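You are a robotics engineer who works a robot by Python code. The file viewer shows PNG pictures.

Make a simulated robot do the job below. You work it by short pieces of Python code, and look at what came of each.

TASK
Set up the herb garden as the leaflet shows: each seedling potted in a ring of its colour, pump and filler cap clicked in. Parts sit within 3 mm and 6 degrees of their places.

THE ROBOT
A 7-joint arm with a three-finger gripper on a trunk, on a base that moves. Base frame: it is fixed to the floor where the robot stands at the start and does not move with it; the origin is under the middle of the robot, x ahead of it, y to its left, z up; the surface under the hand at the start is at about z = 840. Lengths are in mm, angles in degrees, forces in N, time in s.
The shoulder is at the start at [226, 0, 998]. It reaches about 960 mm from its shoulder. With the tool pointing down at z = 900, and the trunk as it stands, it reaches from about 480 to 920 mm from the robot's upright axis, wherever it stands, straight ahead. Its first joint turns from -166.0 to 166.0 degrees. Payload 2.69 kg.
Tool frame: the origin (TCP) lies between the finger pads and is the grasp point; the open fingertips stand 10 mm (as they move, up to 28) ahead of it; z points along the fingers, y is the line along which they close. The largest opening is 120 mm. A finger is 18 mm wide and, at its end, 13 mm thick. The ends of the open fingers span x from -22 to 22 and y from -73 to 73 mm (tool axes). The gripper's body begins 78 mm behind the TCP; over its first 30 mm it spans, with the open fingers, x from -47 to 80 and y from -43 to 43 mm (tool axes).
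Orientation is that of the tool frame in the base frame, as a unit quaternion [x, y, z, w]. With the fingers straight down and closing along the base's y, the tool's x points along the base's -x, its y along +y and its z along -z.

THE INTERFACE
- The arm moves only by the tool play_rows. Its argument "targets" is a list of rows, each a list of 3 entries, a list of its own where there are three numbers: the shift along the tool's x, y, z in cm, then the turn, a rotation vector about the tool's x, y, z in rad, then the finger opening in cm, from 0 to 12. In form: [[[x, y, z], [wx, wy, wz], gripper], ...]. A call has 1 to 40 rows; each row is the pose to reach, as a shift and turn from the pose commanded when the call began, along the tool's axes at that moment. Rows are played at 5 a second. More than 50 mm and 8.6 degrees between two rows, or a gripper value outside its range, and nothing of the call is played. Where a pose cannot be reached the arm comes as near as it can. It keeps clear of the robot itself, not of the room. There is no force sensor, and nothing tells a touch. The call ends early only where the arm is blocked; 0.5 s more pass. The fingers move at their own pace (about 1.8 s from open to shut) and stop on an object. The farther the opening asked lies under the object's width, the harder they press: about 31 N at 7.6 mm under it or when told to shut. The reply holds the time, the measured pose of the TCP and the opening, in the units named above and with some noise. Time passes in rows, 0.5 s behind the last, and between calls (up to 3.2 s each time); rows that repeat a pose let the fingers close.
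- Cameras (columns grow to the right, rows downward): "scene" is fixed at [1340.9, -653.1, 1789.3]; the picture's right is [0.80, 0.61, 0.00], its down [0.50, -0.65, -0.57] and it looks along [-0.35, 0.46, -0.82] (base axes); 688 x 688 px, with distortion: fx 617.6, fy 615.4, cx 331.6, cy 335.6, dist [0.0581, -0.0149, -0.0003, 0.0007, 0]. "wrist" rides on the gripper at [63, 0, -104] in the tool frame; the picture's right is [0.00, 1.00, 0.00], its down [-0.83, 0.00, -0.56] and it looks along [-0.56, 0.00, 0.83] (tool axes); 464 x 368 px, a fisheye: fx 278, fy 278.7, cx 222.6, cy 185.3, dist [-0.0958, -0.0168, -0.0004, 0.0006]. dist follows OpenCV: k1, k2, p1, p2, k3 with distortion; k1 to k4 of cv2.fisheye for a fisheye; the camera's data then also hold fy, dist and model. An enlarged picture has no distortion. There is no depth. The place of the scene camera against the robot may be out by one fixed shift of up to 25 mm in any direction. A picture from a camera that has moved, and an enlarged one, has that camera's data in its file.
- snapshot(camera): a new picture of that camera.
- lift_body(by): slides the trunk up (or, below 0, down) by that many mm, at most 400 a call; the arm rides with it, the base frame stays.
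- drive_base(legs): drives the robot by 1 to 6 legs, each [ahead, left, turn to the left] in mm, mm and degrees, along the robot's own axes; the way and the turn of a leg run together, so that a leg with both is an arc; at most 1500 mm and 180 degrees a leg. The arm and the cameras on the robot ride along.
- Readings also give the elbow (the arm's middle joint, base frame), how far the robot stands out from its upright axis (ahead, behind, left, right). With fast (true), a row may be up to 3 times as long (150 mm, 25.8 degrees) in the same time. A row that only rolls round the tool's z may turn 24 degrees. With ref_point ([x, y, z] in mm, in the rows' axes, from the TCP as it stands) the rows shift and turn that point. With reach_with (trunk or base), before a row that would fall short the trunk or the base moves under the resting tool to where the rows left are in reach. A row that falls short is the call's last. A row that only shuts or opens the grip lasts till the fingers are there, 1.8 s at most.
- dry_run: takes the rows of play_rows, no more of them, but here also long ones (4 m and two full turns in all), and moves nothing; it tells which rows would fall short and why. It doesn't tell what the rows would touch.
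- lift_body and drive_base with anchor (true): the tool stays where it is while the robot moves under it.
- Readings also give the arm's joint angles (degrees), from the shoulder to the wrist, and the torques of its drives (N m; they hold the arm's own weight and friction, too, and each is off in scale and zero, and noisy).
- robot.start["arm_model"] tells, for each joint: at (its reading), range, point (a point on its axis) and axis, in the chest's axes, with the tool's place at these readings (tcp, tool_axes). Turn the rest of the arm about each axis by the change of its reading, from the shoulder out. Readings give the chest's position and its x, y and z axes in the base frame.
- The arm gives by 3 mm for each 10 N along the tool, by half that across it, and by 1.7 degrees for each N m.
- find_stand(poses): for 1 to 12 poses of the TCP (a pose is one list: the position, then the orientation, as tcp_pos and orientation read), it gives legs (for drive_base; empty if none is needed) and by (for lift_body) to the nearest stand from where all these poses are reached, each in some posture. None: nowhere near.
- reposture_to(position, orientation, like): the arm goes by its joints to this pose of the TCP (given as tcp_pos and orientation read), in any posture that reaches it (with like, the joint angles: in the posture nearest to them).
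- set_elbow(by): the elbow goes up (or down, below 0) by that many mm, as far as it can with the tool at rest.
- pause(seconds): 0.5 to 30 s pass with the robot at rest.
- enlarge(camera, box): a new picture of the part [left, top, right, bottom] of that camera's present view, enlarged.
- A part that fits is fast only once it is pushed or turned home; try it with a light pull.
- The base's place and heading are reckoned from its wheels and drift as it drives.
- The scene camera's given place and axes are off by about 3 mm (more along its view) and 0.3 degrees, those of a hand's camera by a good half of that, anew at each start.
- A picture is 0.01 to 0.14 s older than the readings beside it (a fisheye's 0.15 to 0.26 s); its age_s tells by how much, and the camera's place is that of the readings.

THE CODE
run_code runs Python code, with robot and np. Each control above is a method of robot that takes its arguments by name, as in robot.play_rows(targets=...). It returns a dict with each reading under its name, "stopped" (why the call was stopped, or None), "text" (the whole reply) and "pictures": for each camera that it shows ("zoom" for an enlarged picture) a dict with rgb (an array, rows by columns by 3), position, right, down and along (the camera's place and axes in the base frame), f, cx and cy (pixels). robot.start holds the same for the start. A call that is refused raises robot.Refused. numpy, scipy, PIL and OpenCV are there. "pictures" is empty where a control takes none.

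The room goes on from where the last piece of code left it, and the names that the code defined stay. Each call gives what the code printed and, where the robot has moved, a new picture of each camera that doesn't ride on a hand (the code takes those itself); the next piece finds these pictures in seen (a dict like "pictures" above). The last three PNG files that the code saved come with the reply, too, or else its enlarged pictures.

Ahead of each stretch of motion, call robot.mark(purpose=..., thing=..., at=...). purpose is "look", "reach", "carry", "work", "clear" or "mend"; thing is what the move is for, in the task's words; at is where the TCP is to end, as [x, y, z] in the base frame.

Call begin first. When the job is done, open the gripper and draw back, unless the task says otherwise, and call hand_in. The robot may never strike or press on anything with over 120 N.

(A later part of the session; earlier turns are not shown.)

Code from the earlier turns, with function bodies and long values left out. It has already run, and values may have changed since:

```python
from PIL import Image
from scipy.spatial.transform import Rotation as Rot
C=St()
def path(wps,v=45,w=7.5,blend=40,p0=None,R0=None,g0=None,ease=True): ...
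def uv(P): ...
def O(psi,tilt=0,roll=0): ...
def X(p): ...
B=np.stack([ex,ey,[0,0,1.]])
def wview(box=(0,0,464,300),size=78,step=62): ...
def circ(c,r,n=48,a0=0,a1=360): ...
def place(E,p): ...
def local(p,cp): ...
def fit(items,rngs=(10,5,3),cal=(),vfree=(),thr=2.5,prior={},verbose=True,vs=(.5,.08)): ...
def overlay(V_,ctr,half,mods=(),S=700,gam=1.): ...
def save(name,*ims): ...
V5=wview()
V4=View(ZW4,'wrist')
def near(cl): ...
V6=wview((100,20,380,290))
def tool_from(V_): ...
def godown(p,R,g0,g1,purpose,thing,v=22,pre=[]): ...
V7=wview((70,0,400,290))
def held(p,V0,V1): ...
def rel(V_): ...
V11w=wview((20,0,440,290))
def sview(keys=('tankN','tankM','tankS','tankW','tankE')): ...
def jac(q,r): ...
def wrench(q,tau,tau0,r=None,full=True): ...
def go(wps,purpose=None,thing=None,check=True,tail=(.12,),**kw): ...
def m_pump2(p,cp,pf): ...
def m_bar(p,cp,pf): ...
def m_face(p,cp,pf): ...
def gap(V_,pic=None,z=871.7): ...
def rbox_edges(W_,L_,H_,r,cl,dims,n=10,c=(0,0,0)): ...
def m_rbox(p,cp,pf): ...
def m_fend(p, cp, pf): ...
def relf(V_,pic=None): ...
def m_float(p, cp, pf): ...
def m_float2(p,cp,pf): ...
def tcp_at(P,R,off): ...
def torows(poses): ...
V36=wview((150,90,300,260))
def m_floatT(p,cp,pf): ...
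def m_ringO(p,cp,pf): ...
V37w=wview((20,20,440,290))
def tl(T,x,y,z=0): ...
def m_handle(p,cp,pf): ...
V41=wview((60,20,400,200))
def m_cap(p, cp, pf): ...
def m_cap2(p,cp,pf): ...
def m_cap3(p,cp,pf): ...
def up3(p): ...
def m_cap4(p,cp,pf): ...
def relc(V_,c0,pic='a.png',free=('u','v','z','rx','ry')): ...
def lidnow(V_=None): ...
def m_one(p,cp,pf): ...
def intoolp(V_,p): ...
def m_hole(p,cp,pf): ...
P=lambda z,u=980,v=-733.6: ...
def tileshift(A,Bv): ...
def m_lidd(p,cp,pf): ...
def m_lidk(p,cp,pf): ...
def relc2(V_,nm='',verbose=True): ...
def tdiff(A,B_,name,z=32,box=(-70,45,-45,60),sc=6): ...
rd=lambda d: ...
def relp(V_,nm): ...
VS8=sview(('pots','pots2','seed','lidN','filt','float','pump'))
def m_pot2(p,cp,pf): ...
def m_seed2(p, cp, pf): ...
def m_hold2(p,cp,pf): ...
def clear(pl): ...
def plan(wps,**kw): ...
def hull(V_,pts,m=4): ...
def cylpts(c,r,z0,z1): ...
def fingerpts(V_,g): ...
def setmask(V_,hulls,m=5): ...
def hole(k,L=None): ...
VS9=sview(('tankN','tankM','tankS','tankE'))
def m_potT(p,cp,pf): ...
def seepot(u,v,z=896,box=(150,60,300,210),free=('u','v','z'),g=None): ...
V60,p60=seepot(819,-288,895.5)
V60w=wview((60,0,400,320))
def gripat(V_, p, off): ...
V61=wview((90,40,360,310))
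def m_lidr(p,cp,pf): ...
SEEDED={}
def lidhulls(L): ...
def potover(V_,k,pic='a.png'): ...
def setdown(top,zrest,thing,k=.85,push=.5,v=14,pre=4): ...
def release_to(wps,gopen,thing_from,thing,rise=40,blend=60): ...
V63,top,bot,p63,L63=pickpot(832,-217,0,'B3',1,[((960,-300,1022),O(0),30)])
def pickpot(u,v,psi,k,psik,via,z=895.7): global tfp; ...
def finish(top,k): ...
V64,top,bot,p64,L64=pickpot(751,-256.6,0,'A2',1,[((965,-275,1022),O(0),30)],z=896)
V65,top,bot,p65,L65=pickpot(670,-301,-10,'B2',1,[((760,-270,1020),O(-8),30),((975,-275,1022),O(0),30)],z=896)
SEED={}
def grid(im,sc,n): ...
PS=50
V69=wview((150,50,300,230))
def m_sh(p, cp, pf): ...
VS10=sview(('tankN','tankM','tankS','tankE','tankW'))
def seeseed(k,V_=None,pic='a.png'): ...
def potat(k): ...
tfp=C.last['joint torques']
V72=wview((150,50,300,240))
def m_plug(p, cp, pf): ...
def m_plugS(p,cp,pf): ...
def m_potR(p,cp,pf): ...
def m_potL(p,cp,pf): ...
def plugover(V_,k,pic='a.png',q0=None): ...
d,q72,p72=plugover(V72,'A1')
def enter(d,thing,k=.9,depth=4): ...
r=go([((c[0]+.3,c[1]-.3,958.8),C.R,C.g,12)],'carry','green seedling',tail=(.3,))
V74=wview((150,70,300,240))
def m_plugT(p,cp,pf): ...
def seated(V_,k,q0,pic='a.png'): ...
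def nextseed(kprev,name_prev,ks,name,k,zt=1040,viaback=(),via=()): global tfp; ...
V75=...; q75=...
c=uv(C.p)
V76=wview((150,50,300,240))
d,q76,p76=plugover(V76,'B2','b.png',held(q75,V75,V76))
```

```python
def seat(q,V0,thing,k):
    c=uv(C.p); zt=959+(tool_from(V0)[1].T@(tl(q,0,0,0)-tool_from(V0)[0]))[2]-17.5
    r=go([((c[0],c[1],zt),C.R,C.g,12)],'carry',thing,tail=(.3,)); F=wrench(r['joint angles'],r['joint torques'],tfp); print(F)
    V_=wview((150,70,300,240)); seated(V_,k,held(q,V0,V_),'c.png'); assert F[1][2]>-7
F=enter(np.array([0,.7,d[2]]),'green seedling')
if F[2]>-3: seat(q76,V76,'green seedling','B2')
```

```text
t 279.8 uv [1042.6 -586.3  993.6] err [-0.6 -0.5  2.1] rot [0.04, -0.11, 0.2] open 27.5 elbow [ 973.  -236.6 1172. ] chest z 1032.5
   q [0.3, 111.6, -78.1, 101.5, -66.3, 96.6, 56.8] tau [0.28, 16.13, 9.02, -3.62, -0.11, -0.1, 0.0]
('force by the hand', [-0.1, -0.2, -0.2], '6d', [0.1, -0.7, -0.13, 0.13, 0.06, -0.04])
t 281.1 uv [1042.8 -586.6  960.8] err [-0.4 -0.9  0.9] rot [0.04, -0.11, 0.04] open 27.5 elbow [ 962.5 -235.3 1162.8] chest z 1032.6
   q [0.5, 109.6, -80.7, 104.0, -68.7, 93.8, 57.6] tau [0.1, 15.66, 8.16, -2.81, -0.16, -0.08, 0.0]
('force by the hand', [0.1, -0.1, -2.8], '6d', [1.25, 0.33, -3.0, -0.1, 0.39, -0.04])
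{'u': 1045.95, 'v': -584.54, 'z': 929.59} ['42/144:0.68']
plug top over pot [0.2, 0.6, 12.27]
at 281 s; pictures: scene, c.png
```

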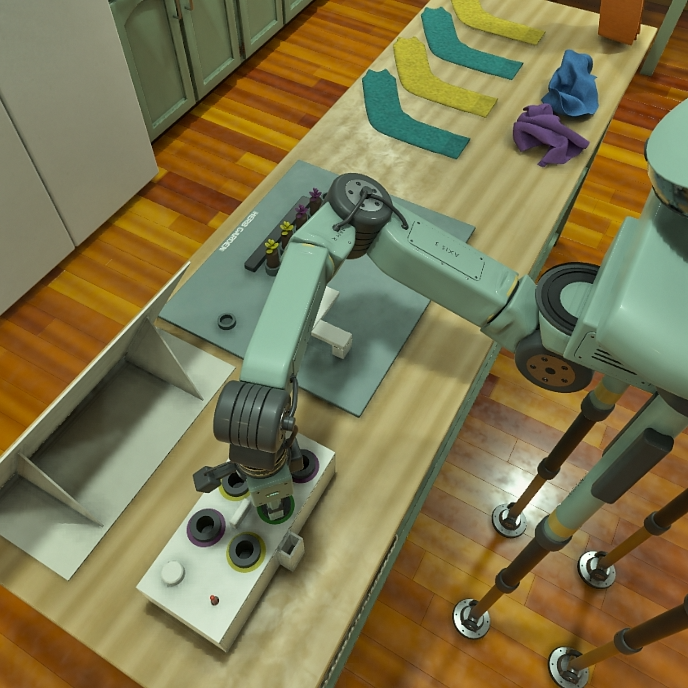

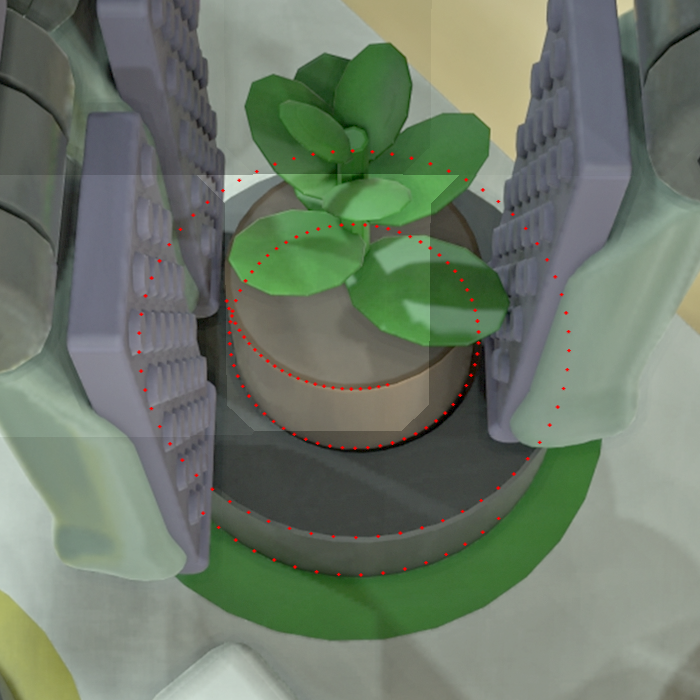

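```python
def nextseed(kprev,name_prev,ks,name,k,zt=1055,viaback=(),via=()):
    SEEDED[kprev]=1; s=SEED[ks]; u,v=s['u']-.7,s['v']+.6
    release_to(list(viaback)+[((u+25,v-25,1000),O(PS),38),((u,v,985),O(PS),38),((u,v,963),O(PS),38,20)],33,name_prev,name,rise=62,blend=50)
    V_,p=seeseed(ks); assert np.hypot(p['u']-u,p['v']-v)<4
    g=np.array([(p['u']+s['u']-1)/2+.8,(p['v']+s['v']+.5)/2+.7,923.3])
    godown(g,O(PS),38,14,'reach',name,v=18); assert 25.5<C.last['opening']<28.5
    h=potat(k)
    wp=[((g[0],g[1],1005),O(PS),14,25),((g[0]+80,g[1]-50,zt),O(PS),14)]+list(via)+[((h[0]-.3,h[1]+1.3,zt),O(PS),14),((h[0]-.3,h[1]+1.3,1008),O(PS),14,16)]
    cl=clear(path([(X(w[0]),)+tuple(w[1:]) for w in wp],blend=40)); print('clearance',cl); assert cl>25
    go(wp,'carry',name,blend=40)
    global tfp; tfp=C.last['joint torques']
    V_=wview((150,50,300,240)); return (V_,)+plugover(V_,k,'b.png')
V77,d,q77,p77=nextseed('B2','green seedling','V2','purple seedling','A3',zt=1058,viaback=[((990,-350,1022),O(PS),38)],via=[((985,-330,1060),O(PS),14)])
```

```text
clearance 79
t 286.0 uv [751.   -1.2 964.8] err [-0.2 -0.7  1.8] rot [0.15, -0.07, 0.04] open 37.5 elbow [1096.    90.  1124.5] chest z 1032.5
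   q [61.2, 103.8, -81.6, 77.5, -78.2, 101.1, -29.7] tau [0.55, 21.03, 9.12, -1.71, -0.17, -0.17, 0.04]
{'u': 749.23, 'v': -0.89} ['75/78:0.45']
cam tcp [750.22, -0.78, 964.82] plug in tool [0.82, 0.6, 57.52] vs map [-2.64, 0.29, 0.22]
t 287.9 uv [749.8  -0.1 923.4] err [-1.1  0.   0.1] rot [0.26, -0.02, 0.2] open 27.0 elbow [1091.6   95.7 1103.2] chest z 1032.5
   q [61.9, 100.9, -83.9, 80.0, -80.4, 97.9, -28.9] tau [0.08, 21.38, 9.57, -1.62, -0.09, -0.09, 0.0]
clearance 103
t 293.1 uv [ 977.5 -659.3 1006.4] err [-1.4 -0.8 -1.6] rot [0.21, 0.08, 0.2] open 27.0 elbow [ 987.6 -305.1 1179.7] chest z 1034.3
   q [-11.8, 113.2, -86.3, 77.3, -68.0, 98.4, 43.4] tau [0.76, 20.38, 8.73, -3.23, -0.15, -0.09, 0.0]
{'u': 979.12, 'v': -658.22, 'z': 990.67, 'rx': -0.77, 'ry': -0.82} ['66/66:0.09']
{'u': 1012.47, 'v': -617.4, 'z': 914.46} ['52/428:0.46']
{'u': 979.36, 'v': -657.85, 'z': 926.05} ['80/144:0.34']
{'u': 979.33, 'v': -657.89} ['80/144:0.32']
shoulder over pot [0.49, -0.99, 15.23] in tool axes [0.41, -0.96, -15.23] plug in tool [-0.3, -0.24, 17.57] tcp-cmd [-0.16, 0.12, 0.25]
at 293 s; pictures: scene, a.png, b.png
```

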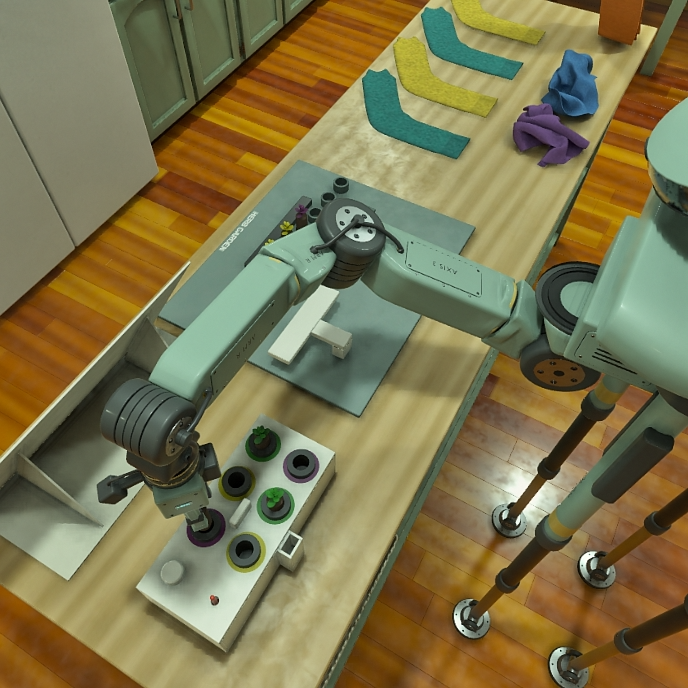

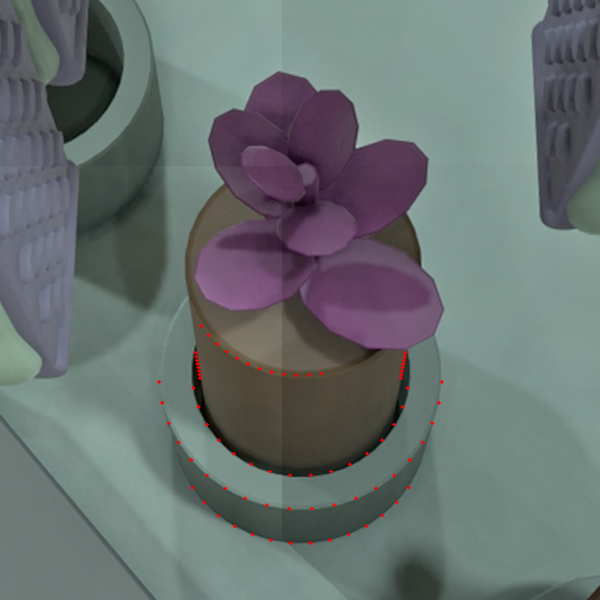

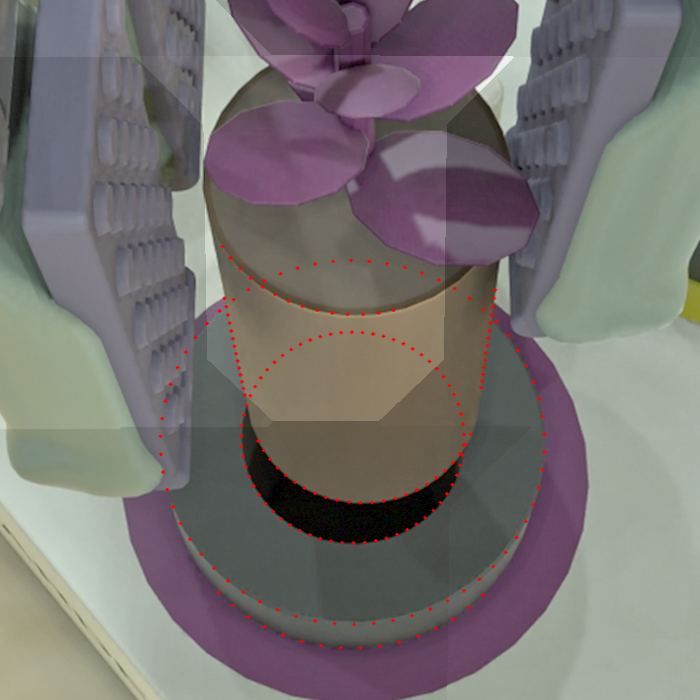

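```python
def enter2(d,q,V0,thing,k=.7,depth=4):
    c=uv(C.p); tp,TR=tool_from(V0); Rq=Rot.from_euler('xyz',[q['rx'],q['ry'],0],degrees=True)
    if np.degrees(Rq.magnitude())<.5: Rq=Rot.identity()
    arm=tl(q,0,0,-49.2)-tp; sh=arm-Rq.inv().apply(arm)
    Rn=Rot.from_matrix(B.T@Rq.inv().as_matrix()@B)*C.R
    t=c-np.array([d[0]*k,d[1]*k,min(d[2],14.3)+depth])+sh
    r=go([((t[0],t[1],c[2]-3),Rn,C.g,4),(t,Rn,C.g,6)],'carry',thing,blend=1,tail=(.3,))
    F=wrench(r['joint angles'],r['joint torques'],tfp); print(F); return F[1]
F=enter2(d,q77,V77,'purple seedling')
if F[2]>-3: seat(q77,V77,'purple seedling','A3')
```

```text
t 294.5 uv [ 979.3 -659.9  989.8] err [-0.2 -1.2  0.1] rot [0.07, -0.12, 0.09] open 27.0 elbow [ 986.5 -304.8 1171.7] chest z 1034.3
   q [-11.7, 112.2, -87.6, 79.2, -69.1, 97.1, 44.4] tau [0.33, 20.26, 8.79, -3.11, -0.18, -0.05, 0.02]
('force by the hand', [0.2, -0.0, -0.2], '6d', [0.28, -0.98, -0.07, 0.26, 0.08, -0.02])
t 295.8 uv [ 979.6 -660.   960.4] err [ 0.1 -1.3  1.3] rot [0.03, -0.02, 0.04] open 27.0 elbow [ 979.3 -304.3 1158.1] chest z 1034.4
   q [-11.2, 110.2, -89.1, 81.6, -70.7, 94.6, 45.4] tau [0.4, 19.1, 8.25, -2.62, -0.17, -0.1, 0.01]
('force by the hand', [0.3, -0.1, -2.5], '6d', [0.9, 0.2, -2.69, -0.07, 0.21, -0.0])
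{'u': 978.48, 'v': -660.93, 'z': 927.9} ['46/144:0.17']
plug top over pot [0.62, 0.83, 13.89]
at 296 s; pictures: scene, c.png
```

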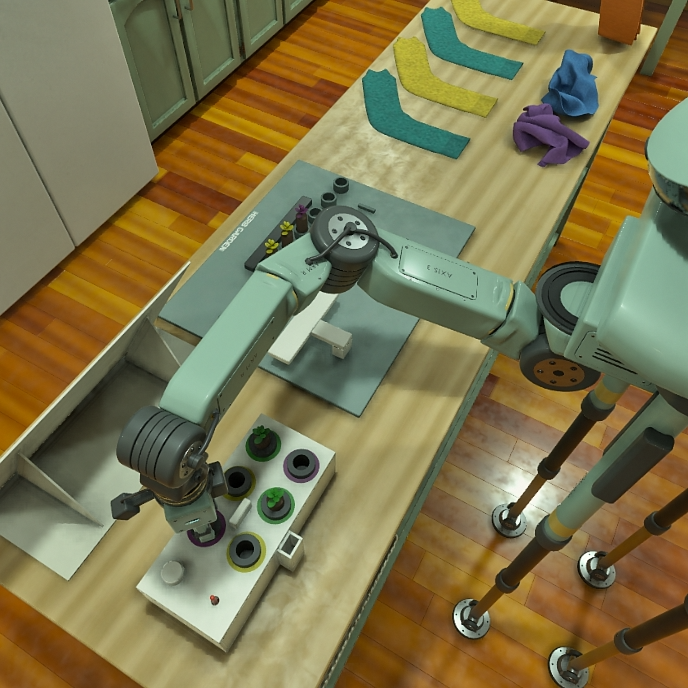

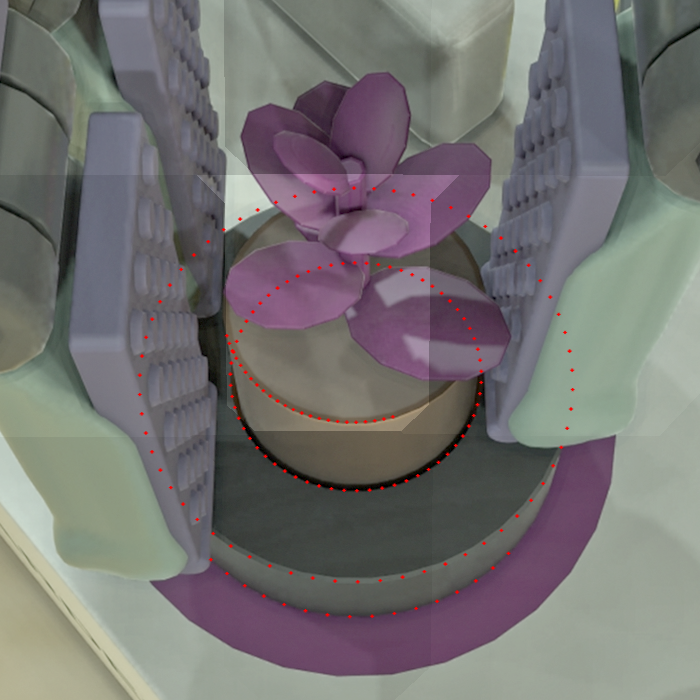

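```python
V78,d,q78,p78=nextseed('A3','purple seedling','V1','purple seedling','B1',zt=1045,viaback=[((975,-330,1024),O(PS),38)],via=[((1030,-350,1048),O(PS),14)])
```

```text
clearance 71
t 300.9 uv [752.7 -57.  963.4] err [ 0.2 -1.5  0.4] rot [0.15, -0.07, 0.04] open 37.4 elbow [1079.8   77.7 1121.9] chest z 1033.6
   q [58.3, 103.6, -80.5, 82.3, -77.8, 101.1, -21.8] tau [0.58, 20.36, 9.37, -1.71, -0.2, -0.15, 0.04]
{'u': 752.08, 'v': -56.72} ['76/78:0.45']
cam tcp [753.26, -57.19, 964.09] plug in tool [0.66, 1.08, 56.79] vs map [-1.1, -0.61, 0.24]
t 303.0 uv [753.  -56.2 924.1] err [ 0.  -0.7  0.8] rot [0.15, -0.07, -0.06] open 26.9 elbow [1080.7   84.1 1103.9] chest z 1033.6
   q [59.1, 100.7, -82.9, 84.8, -80.1, 98.0, -21.0] tau [0.22, 20.86, 9.76, -1.77, -0.11, -0.05, 0.01]
clearance 109
t 307.3 uv [1044.8 -514.4 1008.9] err [ 0.8 -2.2  0.9] rot [0.15, -0.07, -0.06] open 26.9 elbow [ 966.7 -164.8 1174. ] chest z 1034.2
   q [12.0, 111.3, -71.2, 111.8, -63.0, 98.5, 57.3] tau [0.69, 14.46, 8.81, -3.89, -0.1, -0.09, 0.03]
{'u': 1044.63, 'v': -513.41, 'z': 991.3, 'rx': 0.08, 'ry': -0.0} ['66/66:0.13']
{'u': 1012.99, 'v': -617.86, 'z': 915.97} ['62/428:0.28']
{'u': 1044.89, 'v': -512.06, 'z': 927.61} ['78/144:0.32']
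{'u': 1044.85, 'v': -512.09} ['78/144:0.34']
shoulder over pot [-0.22, -1.25, 14.3] in tool axes [1.04, -0.59, -14.31] plug in tool [0.5, 0.16, 17.77] tcp-cmd [1.08, -0.99, 1.06]
at 307 s; pictures: scene, a.png, b.png
```

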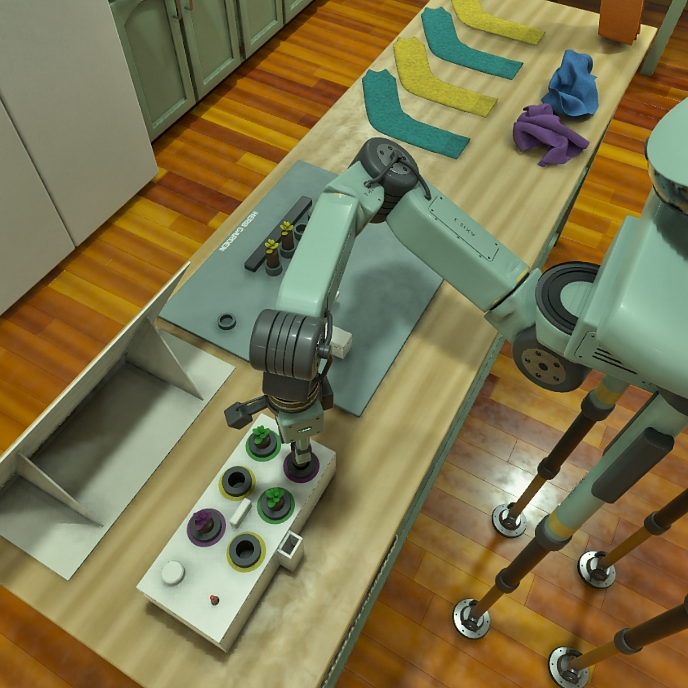

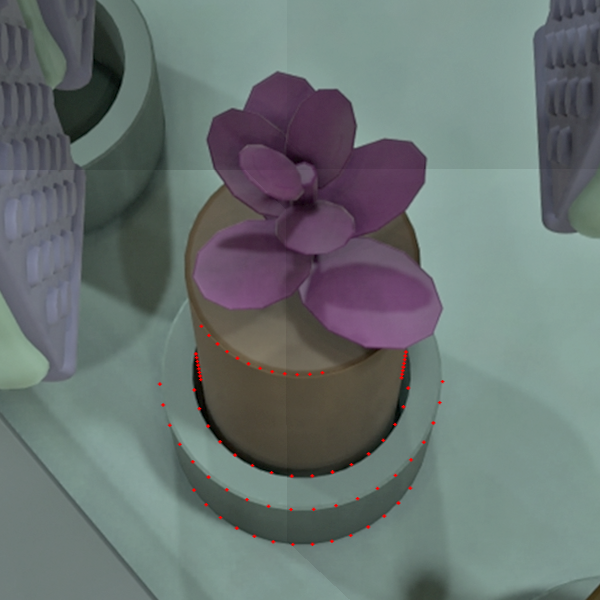

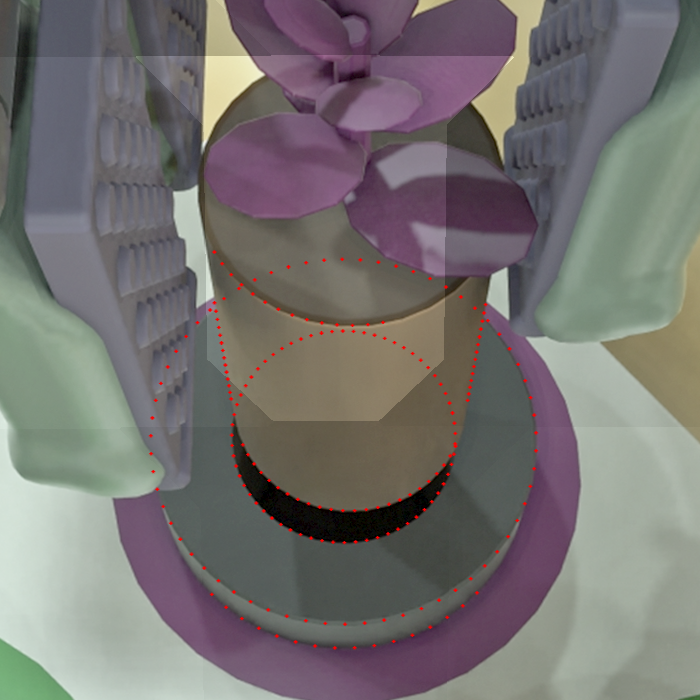

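```python
F=enter2(d,q78,V78,'purple seedling')
assert F[2]>-3
seat(q78,V78,'purple seedling','B1')
V79,d,q79,p79=nextseed('B1','purple seedling','Y2','yellow seedling','B3',zt=1058,viaback=[((985,-330,1022),O(PS),38)],via=[((1030,-350,1060),O(PS),14)])
```

```text
t 308.7 uv [1043.5 -512.8  990.3] err [-0.6 -1.5  0.6] rot [0.15, -0.07, -0.06] open 26.9 elbow [ 964.8 -165.7 1167. ] chest z 1034.2
   q [12.4, 110.1, -72.9, 113.5, -64.6, 96.9, 57.7] tau [0.53, 14.38, 8.78, -3.52, -0.1, -0.03, -0.07]
('force by the hand', [0.2, 0.2, -0.5], '6d', [0.48, 0.47, -0.53, -0.06, 0.13, 0.1])
t 309.9 uv [1043.6 -511.8  960.5] err [-0.5 -0.5  1.2] rot [0.21, 0.08, 0.04] open 26.9 elbow [ 962.4 -162.4 1155.8] chest z 1034.2
   q [12.6, 108.3, -75.8, 115.9, -67.2, 94.4, 58.3] tau [0.68, 14.82, 8.87, -3.54, -0.02, 0.03, -0.01]
('force by the hand', [0.3, 0.7, 0.4], '6d', [0.79, 0.91, 0.37, -0.06, 0.17, 0.04])
{'u': 1041.4, 'v': -513.54, 'z': 929.81} ['55/144:0.77']
plug top over pot [0.29, 1.26, 13.48]
clearance 65
t 314.4 uv [ 753.4 -109.5  963.7] err [-0.2  1.   0.7] rot [0.11, 0.04, 0.04] open 37.1 elbow [1060.6   65.9 1120.6] chest z 1033.5
   q [54.5, 103.0, -79.5, 85.3, -77.8, 101.4, -14.8] tau [0.44, 19.9, 9.28, -1.71, -0.17, -0.14, -0.01]
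{'u': 752.72, 'v': -111.26} ['78/78:0.51']
cam tcp [753.98, -110.08, 964.08] plug in tool [1.96, 0.12, 56.77] vs map [-1.59, -0.16, 0.09]
t 316.2 uv [ 752.8 -111.2  923.5] err [-1.  -0.9  0.2] rot [0.04, -0.11, -0.06] open 27.1 elbow [1058.4   72.  1099.2] chest z 1033.5
   q [55.0, 100.1, -82.1, 87.8, -80.2, 98.3, -13.9] tau [0.32, 20.24, 9.8, -1.62, -0.12, -0.04, -0.01]
clearance 98
t 321.3 uv [1046.8 -659.3 1008. ] err [ 0.6 -0.7  0. ] rot [0.04, -0.11, -0.06] open 27.1 elbow [ 991.7 -307.1 1184.4] chest z 1032.6
   q [-12.3, 114.0, -83.6, 86.6, -66.1, 97.4, 53.8] tau [-0.16, 18.74, 8.84, -3.56, -0.2, -0.07, 0.02]
{'u': 1046.82, 'v': -659.63, 'z': 989.86, 'rx': 0.17, 'ry': 0.21} ['66/66:0.16']
{'u': 1012.66, 'v': -619.85, 'z': 915.61} ['45/428:0.25']
{'u': 1046.91, 'v': -659.97, 'z': 927.11} ['82/144:0.29']
{'u': 1046.87, 'v': -660.01} ['82/144:0.32']
shoulder over pot [-0.23, 0.52, 13.3] in tool axes [-0.28, 0.51, -13.3] plug in tool [-0.16, 0.06, 17.56] tcp-cmd [0.55, -1.26, -0.58]
at 321 s; pictures: scene, c.png, a.png, b.png
```

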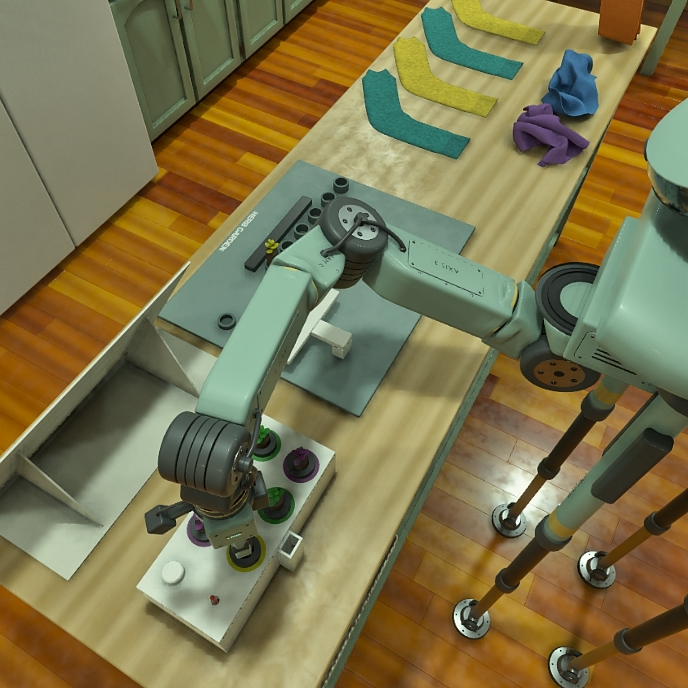

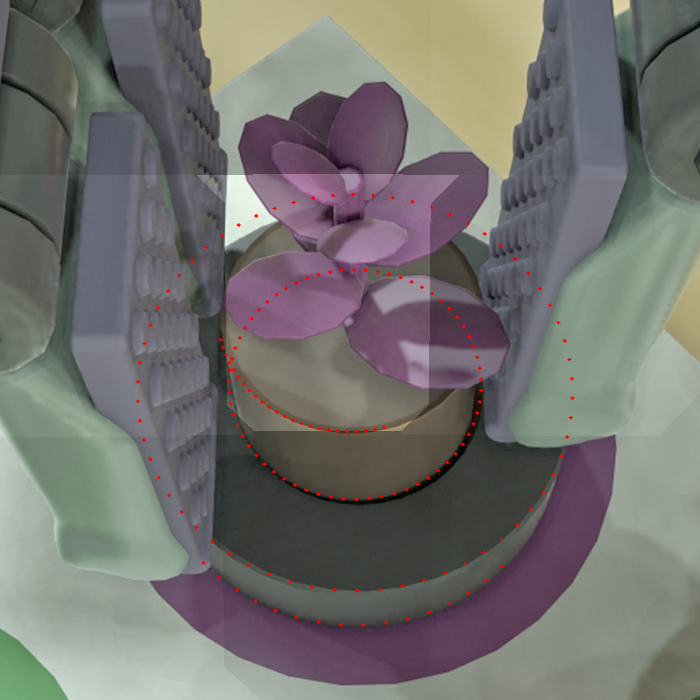

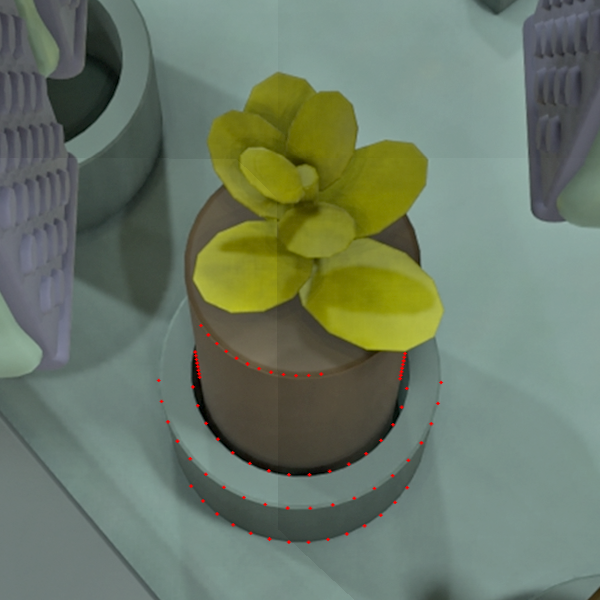

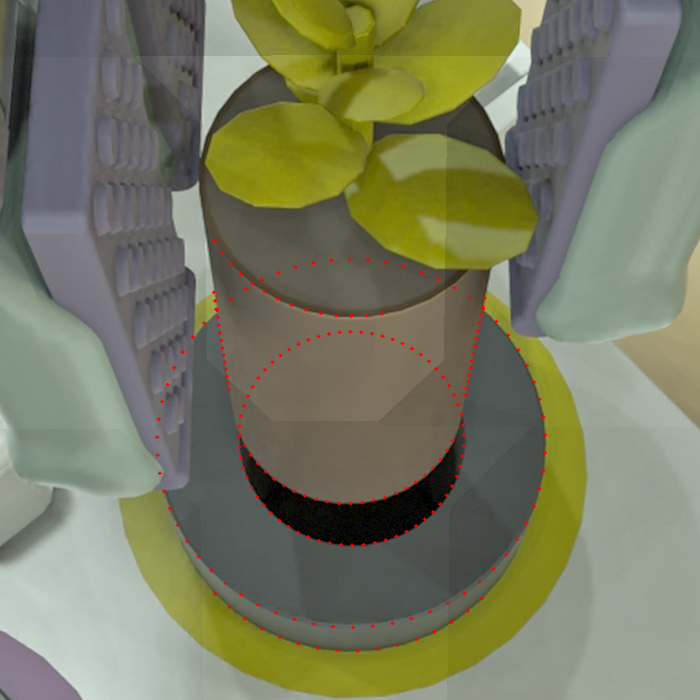

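```python
F=enter2(d,q79,V79,'yellow seedling')
assert F[2]>-3
seat(q79,V79,'yellow seedling','B3')
V80,d,q80,p80=nextseed('B3','yellow seedling','Y1','yellow seedling','A2',zt=1058,viaback=[((1000,-330,1024),O(PS),38)],via=[((975,-330,1060),O(PS),14)])
```

```text
t 322.8 uv [1044.7 -660.1  990.1] err [-1.7 -1.2 -0.6] rot [0.04, -0.11, -0.06] open 27.1 elbow [ 986.8 -303.  1177.3] chest z 1032.6
   q [-12.2, 112.9, -84.6, 87.8, -67.1, 96.0, 54.2] tau [0.4, 18.33, 9.09, -3.14, -0.16, -0.08, 0.01]
('force by the hand', [0.1, 0.2, -0.5], '6d', [0.54, 3.33, -0.98, -0.8, 0.06, 0.01])
t 324.0 uv [1046.8 -659.2  960.1] err [ 0.5 -0.3  1. ] rot [0.0, 0.0, -0.06] open 27.1 elbow [ 981.4 -303.3 1163.2] chest z 1032.7
   q [-11.8, 110.8, -86.6, 90.3, -69.1, 93.2, 55.2] tau [0.08, 17.86, 8.02, -2.63, -0.15, -0.21, 0.02]
('force by the hand', [0.4, -0.2, -2.8], '6d', [1.22, 3.16, -3.33, -0.86, 0.21, -0.0])
{'u': 1045.23, 'v': -661.76, 'z': 936.13} ['31/144:0.83']
plug top over pot [1.42, 0.94, 6.97]
clearance 49
t 328.8 uv [ 755.1 -165.   963.9] err [0.4 0.4 0.9] rot [0.0, 0.0, 0.04] open 37.1 elbow [1038.6   41.6 1122.5] chest z 1032.5
   q [49.7, 103.2, -79.3, 86.9, -77.2, 101.1, -8.4] tau [0.88, 19.69, 9.78, -1.83, -0.16, -0.14, 0.03]
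{'u': 754.97, 'v': -166.86} ['77/78:0.42']
cam tcp [754.73, -165.27, 963.4] plug in tool [1.07, -1.18, 56.1] vs map [-0.41, -0.85, 0.29]
t 330.7 uv [ 755.4 -167.9  923.3] err [-0.1 -2.4  0. ] rot [0.04, -0.11, 0.04] open 26.7 elbow [1038.1   48.9 1101.9] chest z 1032.5
   q [50.4, 100.3, -81.9, 89.6, -79.7, 98.0, -7.4] tau [0.24, 19.94, 9.74, -1.75, -0.11, -0.07, -0.01]
clearance 73
t 334.9 uv [ 976.7 -584.8 1007.5] err [-1.1 -1.3 -0.5] rot [0.04, -0.11, 0.04] open 26.7 elbow [ 971.5 -229.5 1179.4] chest z 1034.9
   q [1.6, 112.3, -79.9, 92.2, -67.0, 98.4, 46.3] tau [0.49, 17.66, 9.34, -3.42, -0.04, -0.07, -0.05]
{'u': 976.78, 'v': -584.82, 'z': 990.29, 'rx': 0.33, 'ry': 0.25} ['66/66:0.12']
{'u': 1010.95, 'v': -617.62, 'z': 913.46} ['59/428:0.52']
{'u': 976.49, 'v': -582.91, 'z': 925.01} ['80/144:0.29']
{'u': 976.46, 'v': -582.94} ['80/144:0.32']
shoulder over pot [0.11, -1.59, 15.86] in tool axes [1.16, -1.09, -15.86] plug in tool [0.82, 0.28, 17.26] tcp-cmd [-0.29, -0.84, -0.44]
at 335 s; pictures: scene, c.png, a.png, b.png
```

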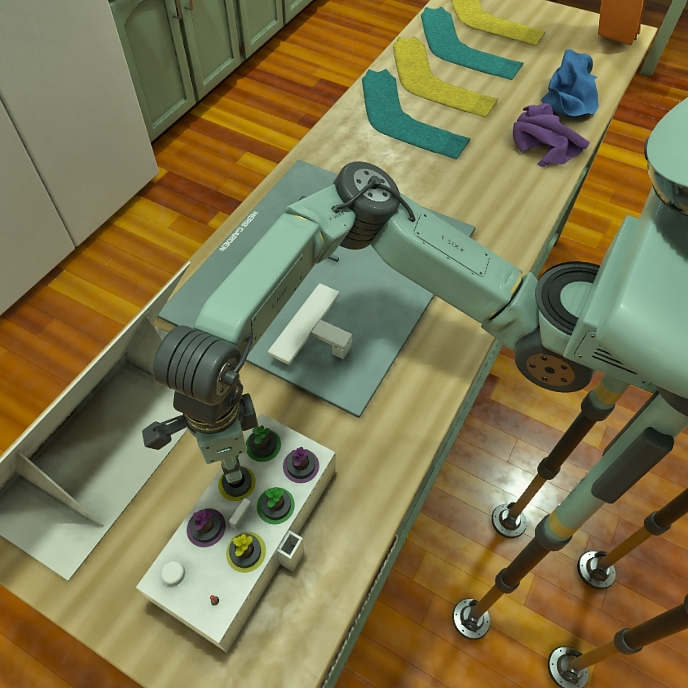

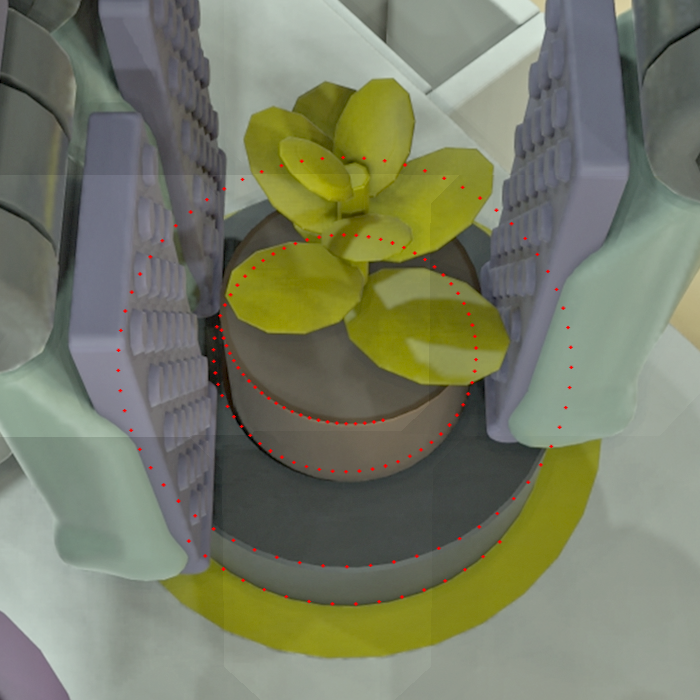

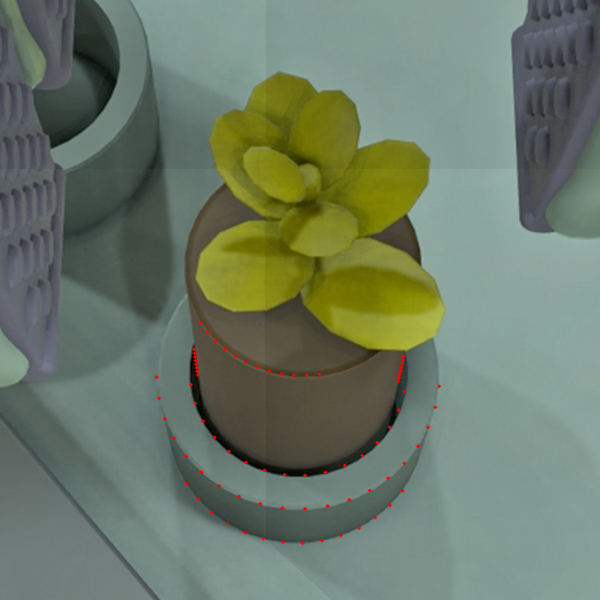

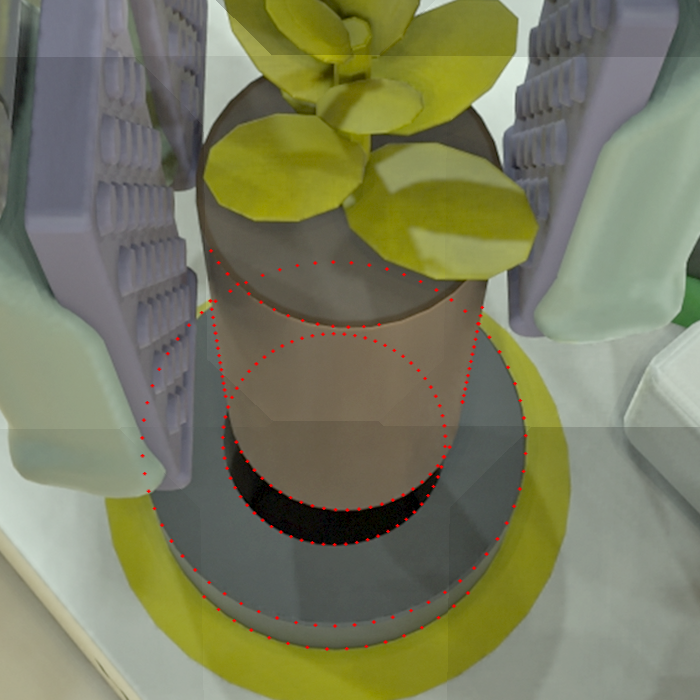

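```python
F=enter2(d,q80,V80,'yellow seedling')
assert F[2]>-3
seat(q80,V80,'yellow seedling','A2')
VS12=sview(('pots','pots2','seed','lidN','lidS','pump','float','lamp','cap','matE'))
save('a.png',overlay(VS12,(712,-70,858),110,S=1000,gam=.6))
save('b.png',overlay(VS12,(925,-262,880),115,S=1000,gam=.9))
```

```text
t 336.4 uv [ 977.6 -582.7  990.1] err [-0.1 -0.3  0.4] rot [0.04, -0.11, 0.04] open 26.7 elbow [ 967.9 -222.1 1168.6] chest z 1034.9
   q [2.1, 111.1, -81.1, 94.1, -68.2, 96.8, 46.9] tau [0.59, 17.73, 9.19, -2.95, -0.21, -0.12, -0.01]
('force by the hand', [-0.3, -0.2, -0.6], '6d', [1.12, 1.51, -1.1, -0.42, 0.43, -0.04])
t 337.7 uv [ 978.1 -581.6  958.9] err [0.4 0.8 0.1] rot [0.0, 0.0, 0.04] open 26.7 elbow [ 963.5 -222.6 1159.4] chest z 1034.9
   q [2.5, 109.2, -83.2, 96.6, -70.2, 94.2, 47.9] tau [0.5, 17.83, 8.85, -3.1, -0.19, -0.14, -0.02]
('force by the hand', [-0.3, -0.3, -0.9], '6d', [0.63, 0.59, -1.14, -0.21, 0.31, -0.03])
{'u': 977.58, 'v': -584.54, 'z': 930.97} ['55/144:0.99']
plug top over pot [0.85, 1.07, 11.54]
at 338 s; pictures: scene, c.png, a.png, b.png
```

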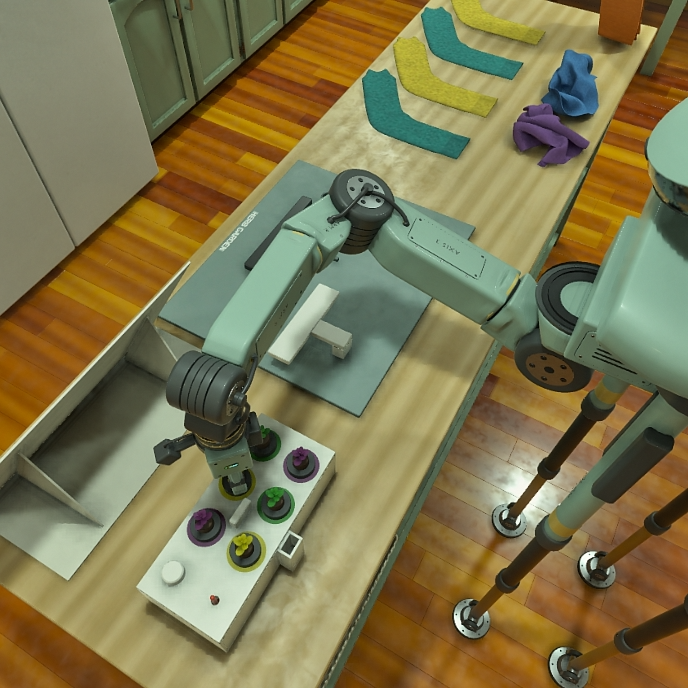

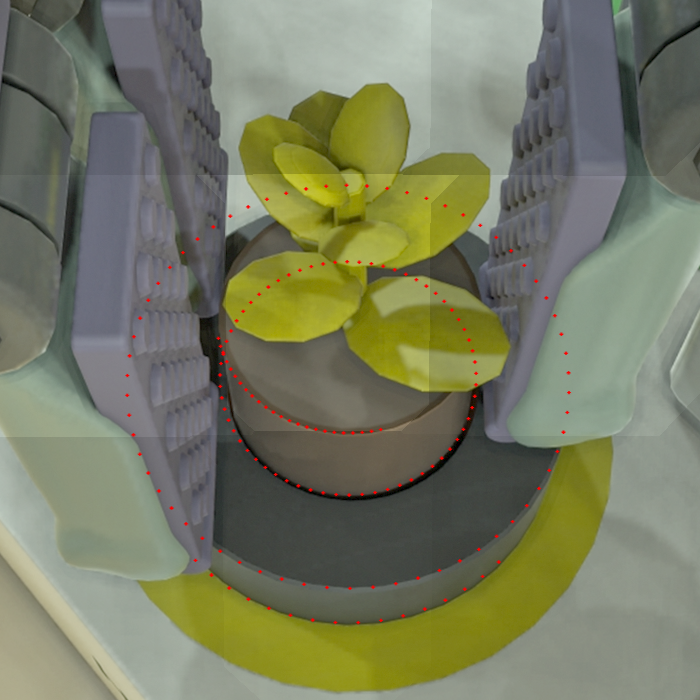

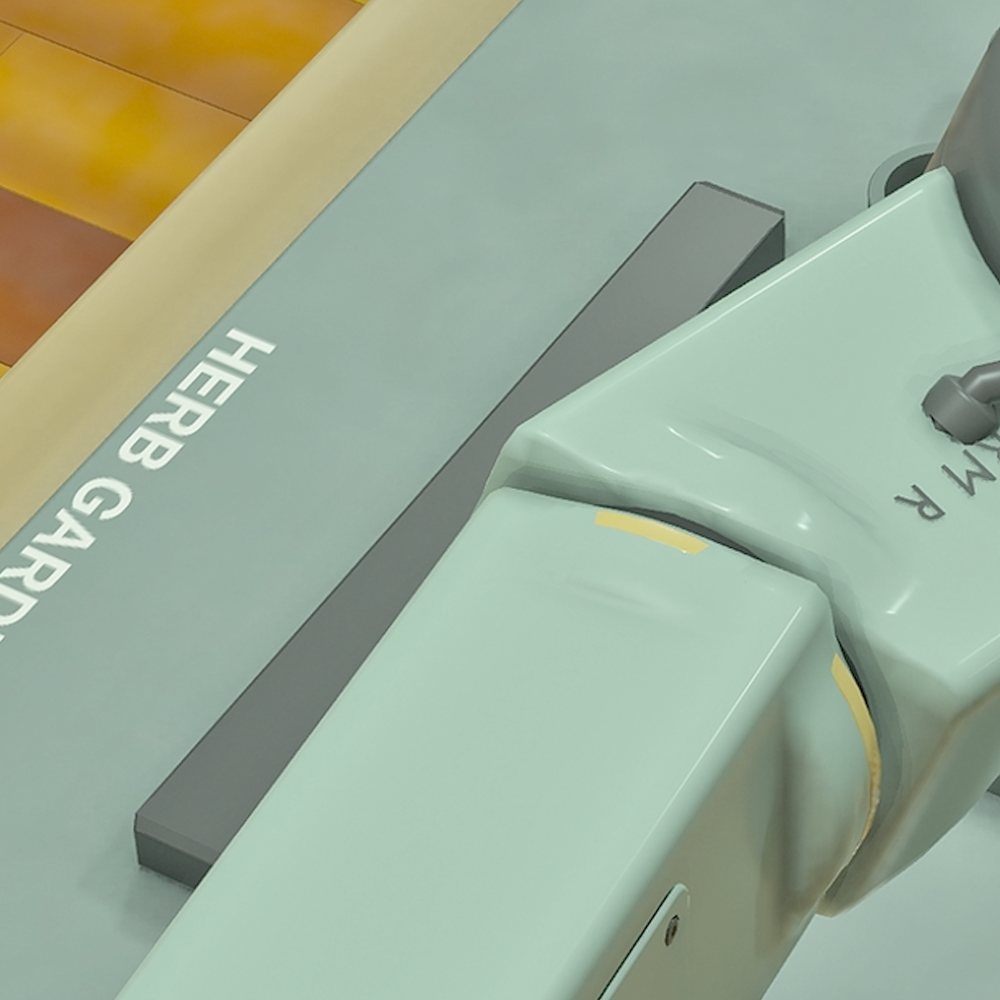

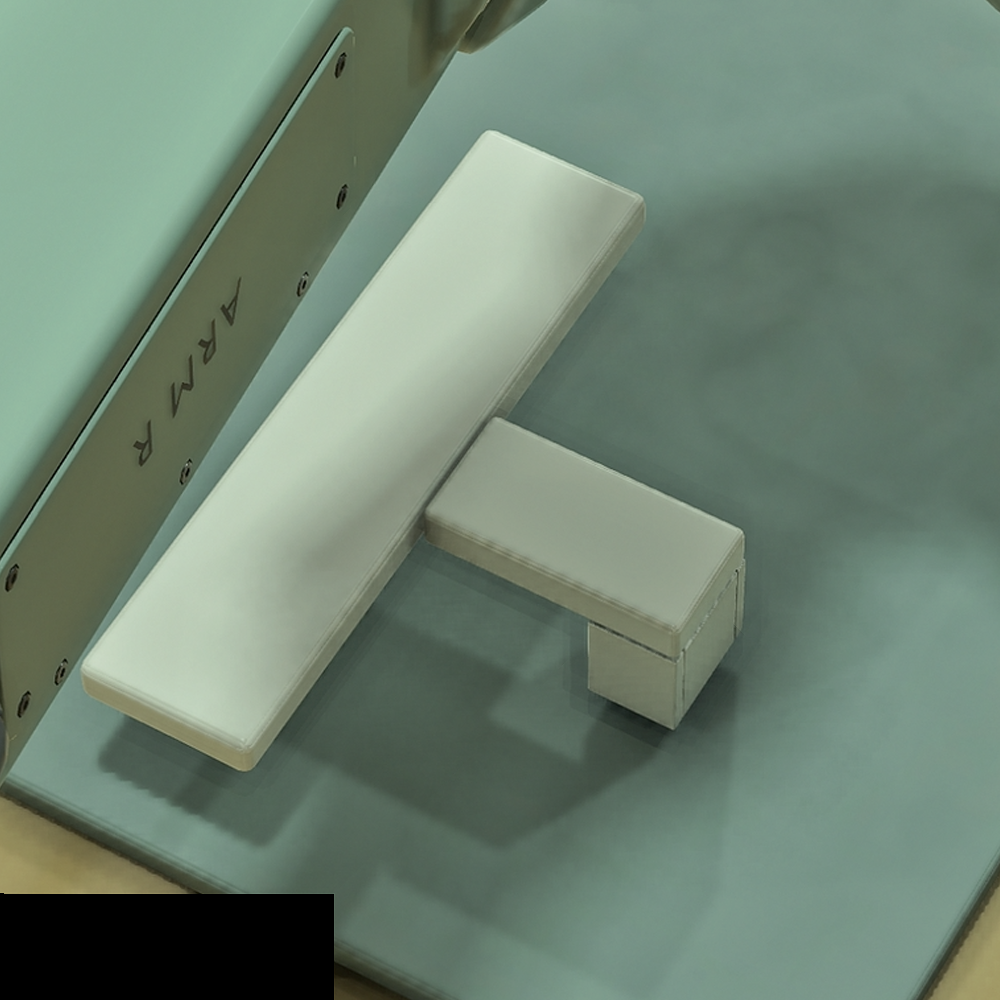

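```python
for V_ in (V4,V5,V6,VS8,VS9,VS10,V60w,V36,V37w,V7,V11w,V41,V63,V65,V64,V61,V69,V60): V_.mask=None
ims=[overlay(VS8,(716,-186,858),25,S=480,gam=.5),overlay(V5,(716,-186,858),25,S=480,gam=.5),overlay(VS12,(711,38,858),25,S=480,gam=.5),overlay(V36,(711,38,858),25,S=480,gam=.5),
     overlay(VS10,(1091,-618,895),35,S=480,gam=1),overlay(V37w,(1091,-618,895),35,S=480,gam=1),overlay(V7,(1091,-618,895),35,S=480,gam=1),overlay(V4,(716,-186,858),25,S=480,gam=.5)]
Image.fromarray(np.concatenate([np.concatenate(ims[:4],1),np.concatenate(ims[4:],1)],0)).save('a.png')
```

```text
at 338 s; pictures: a.png
```

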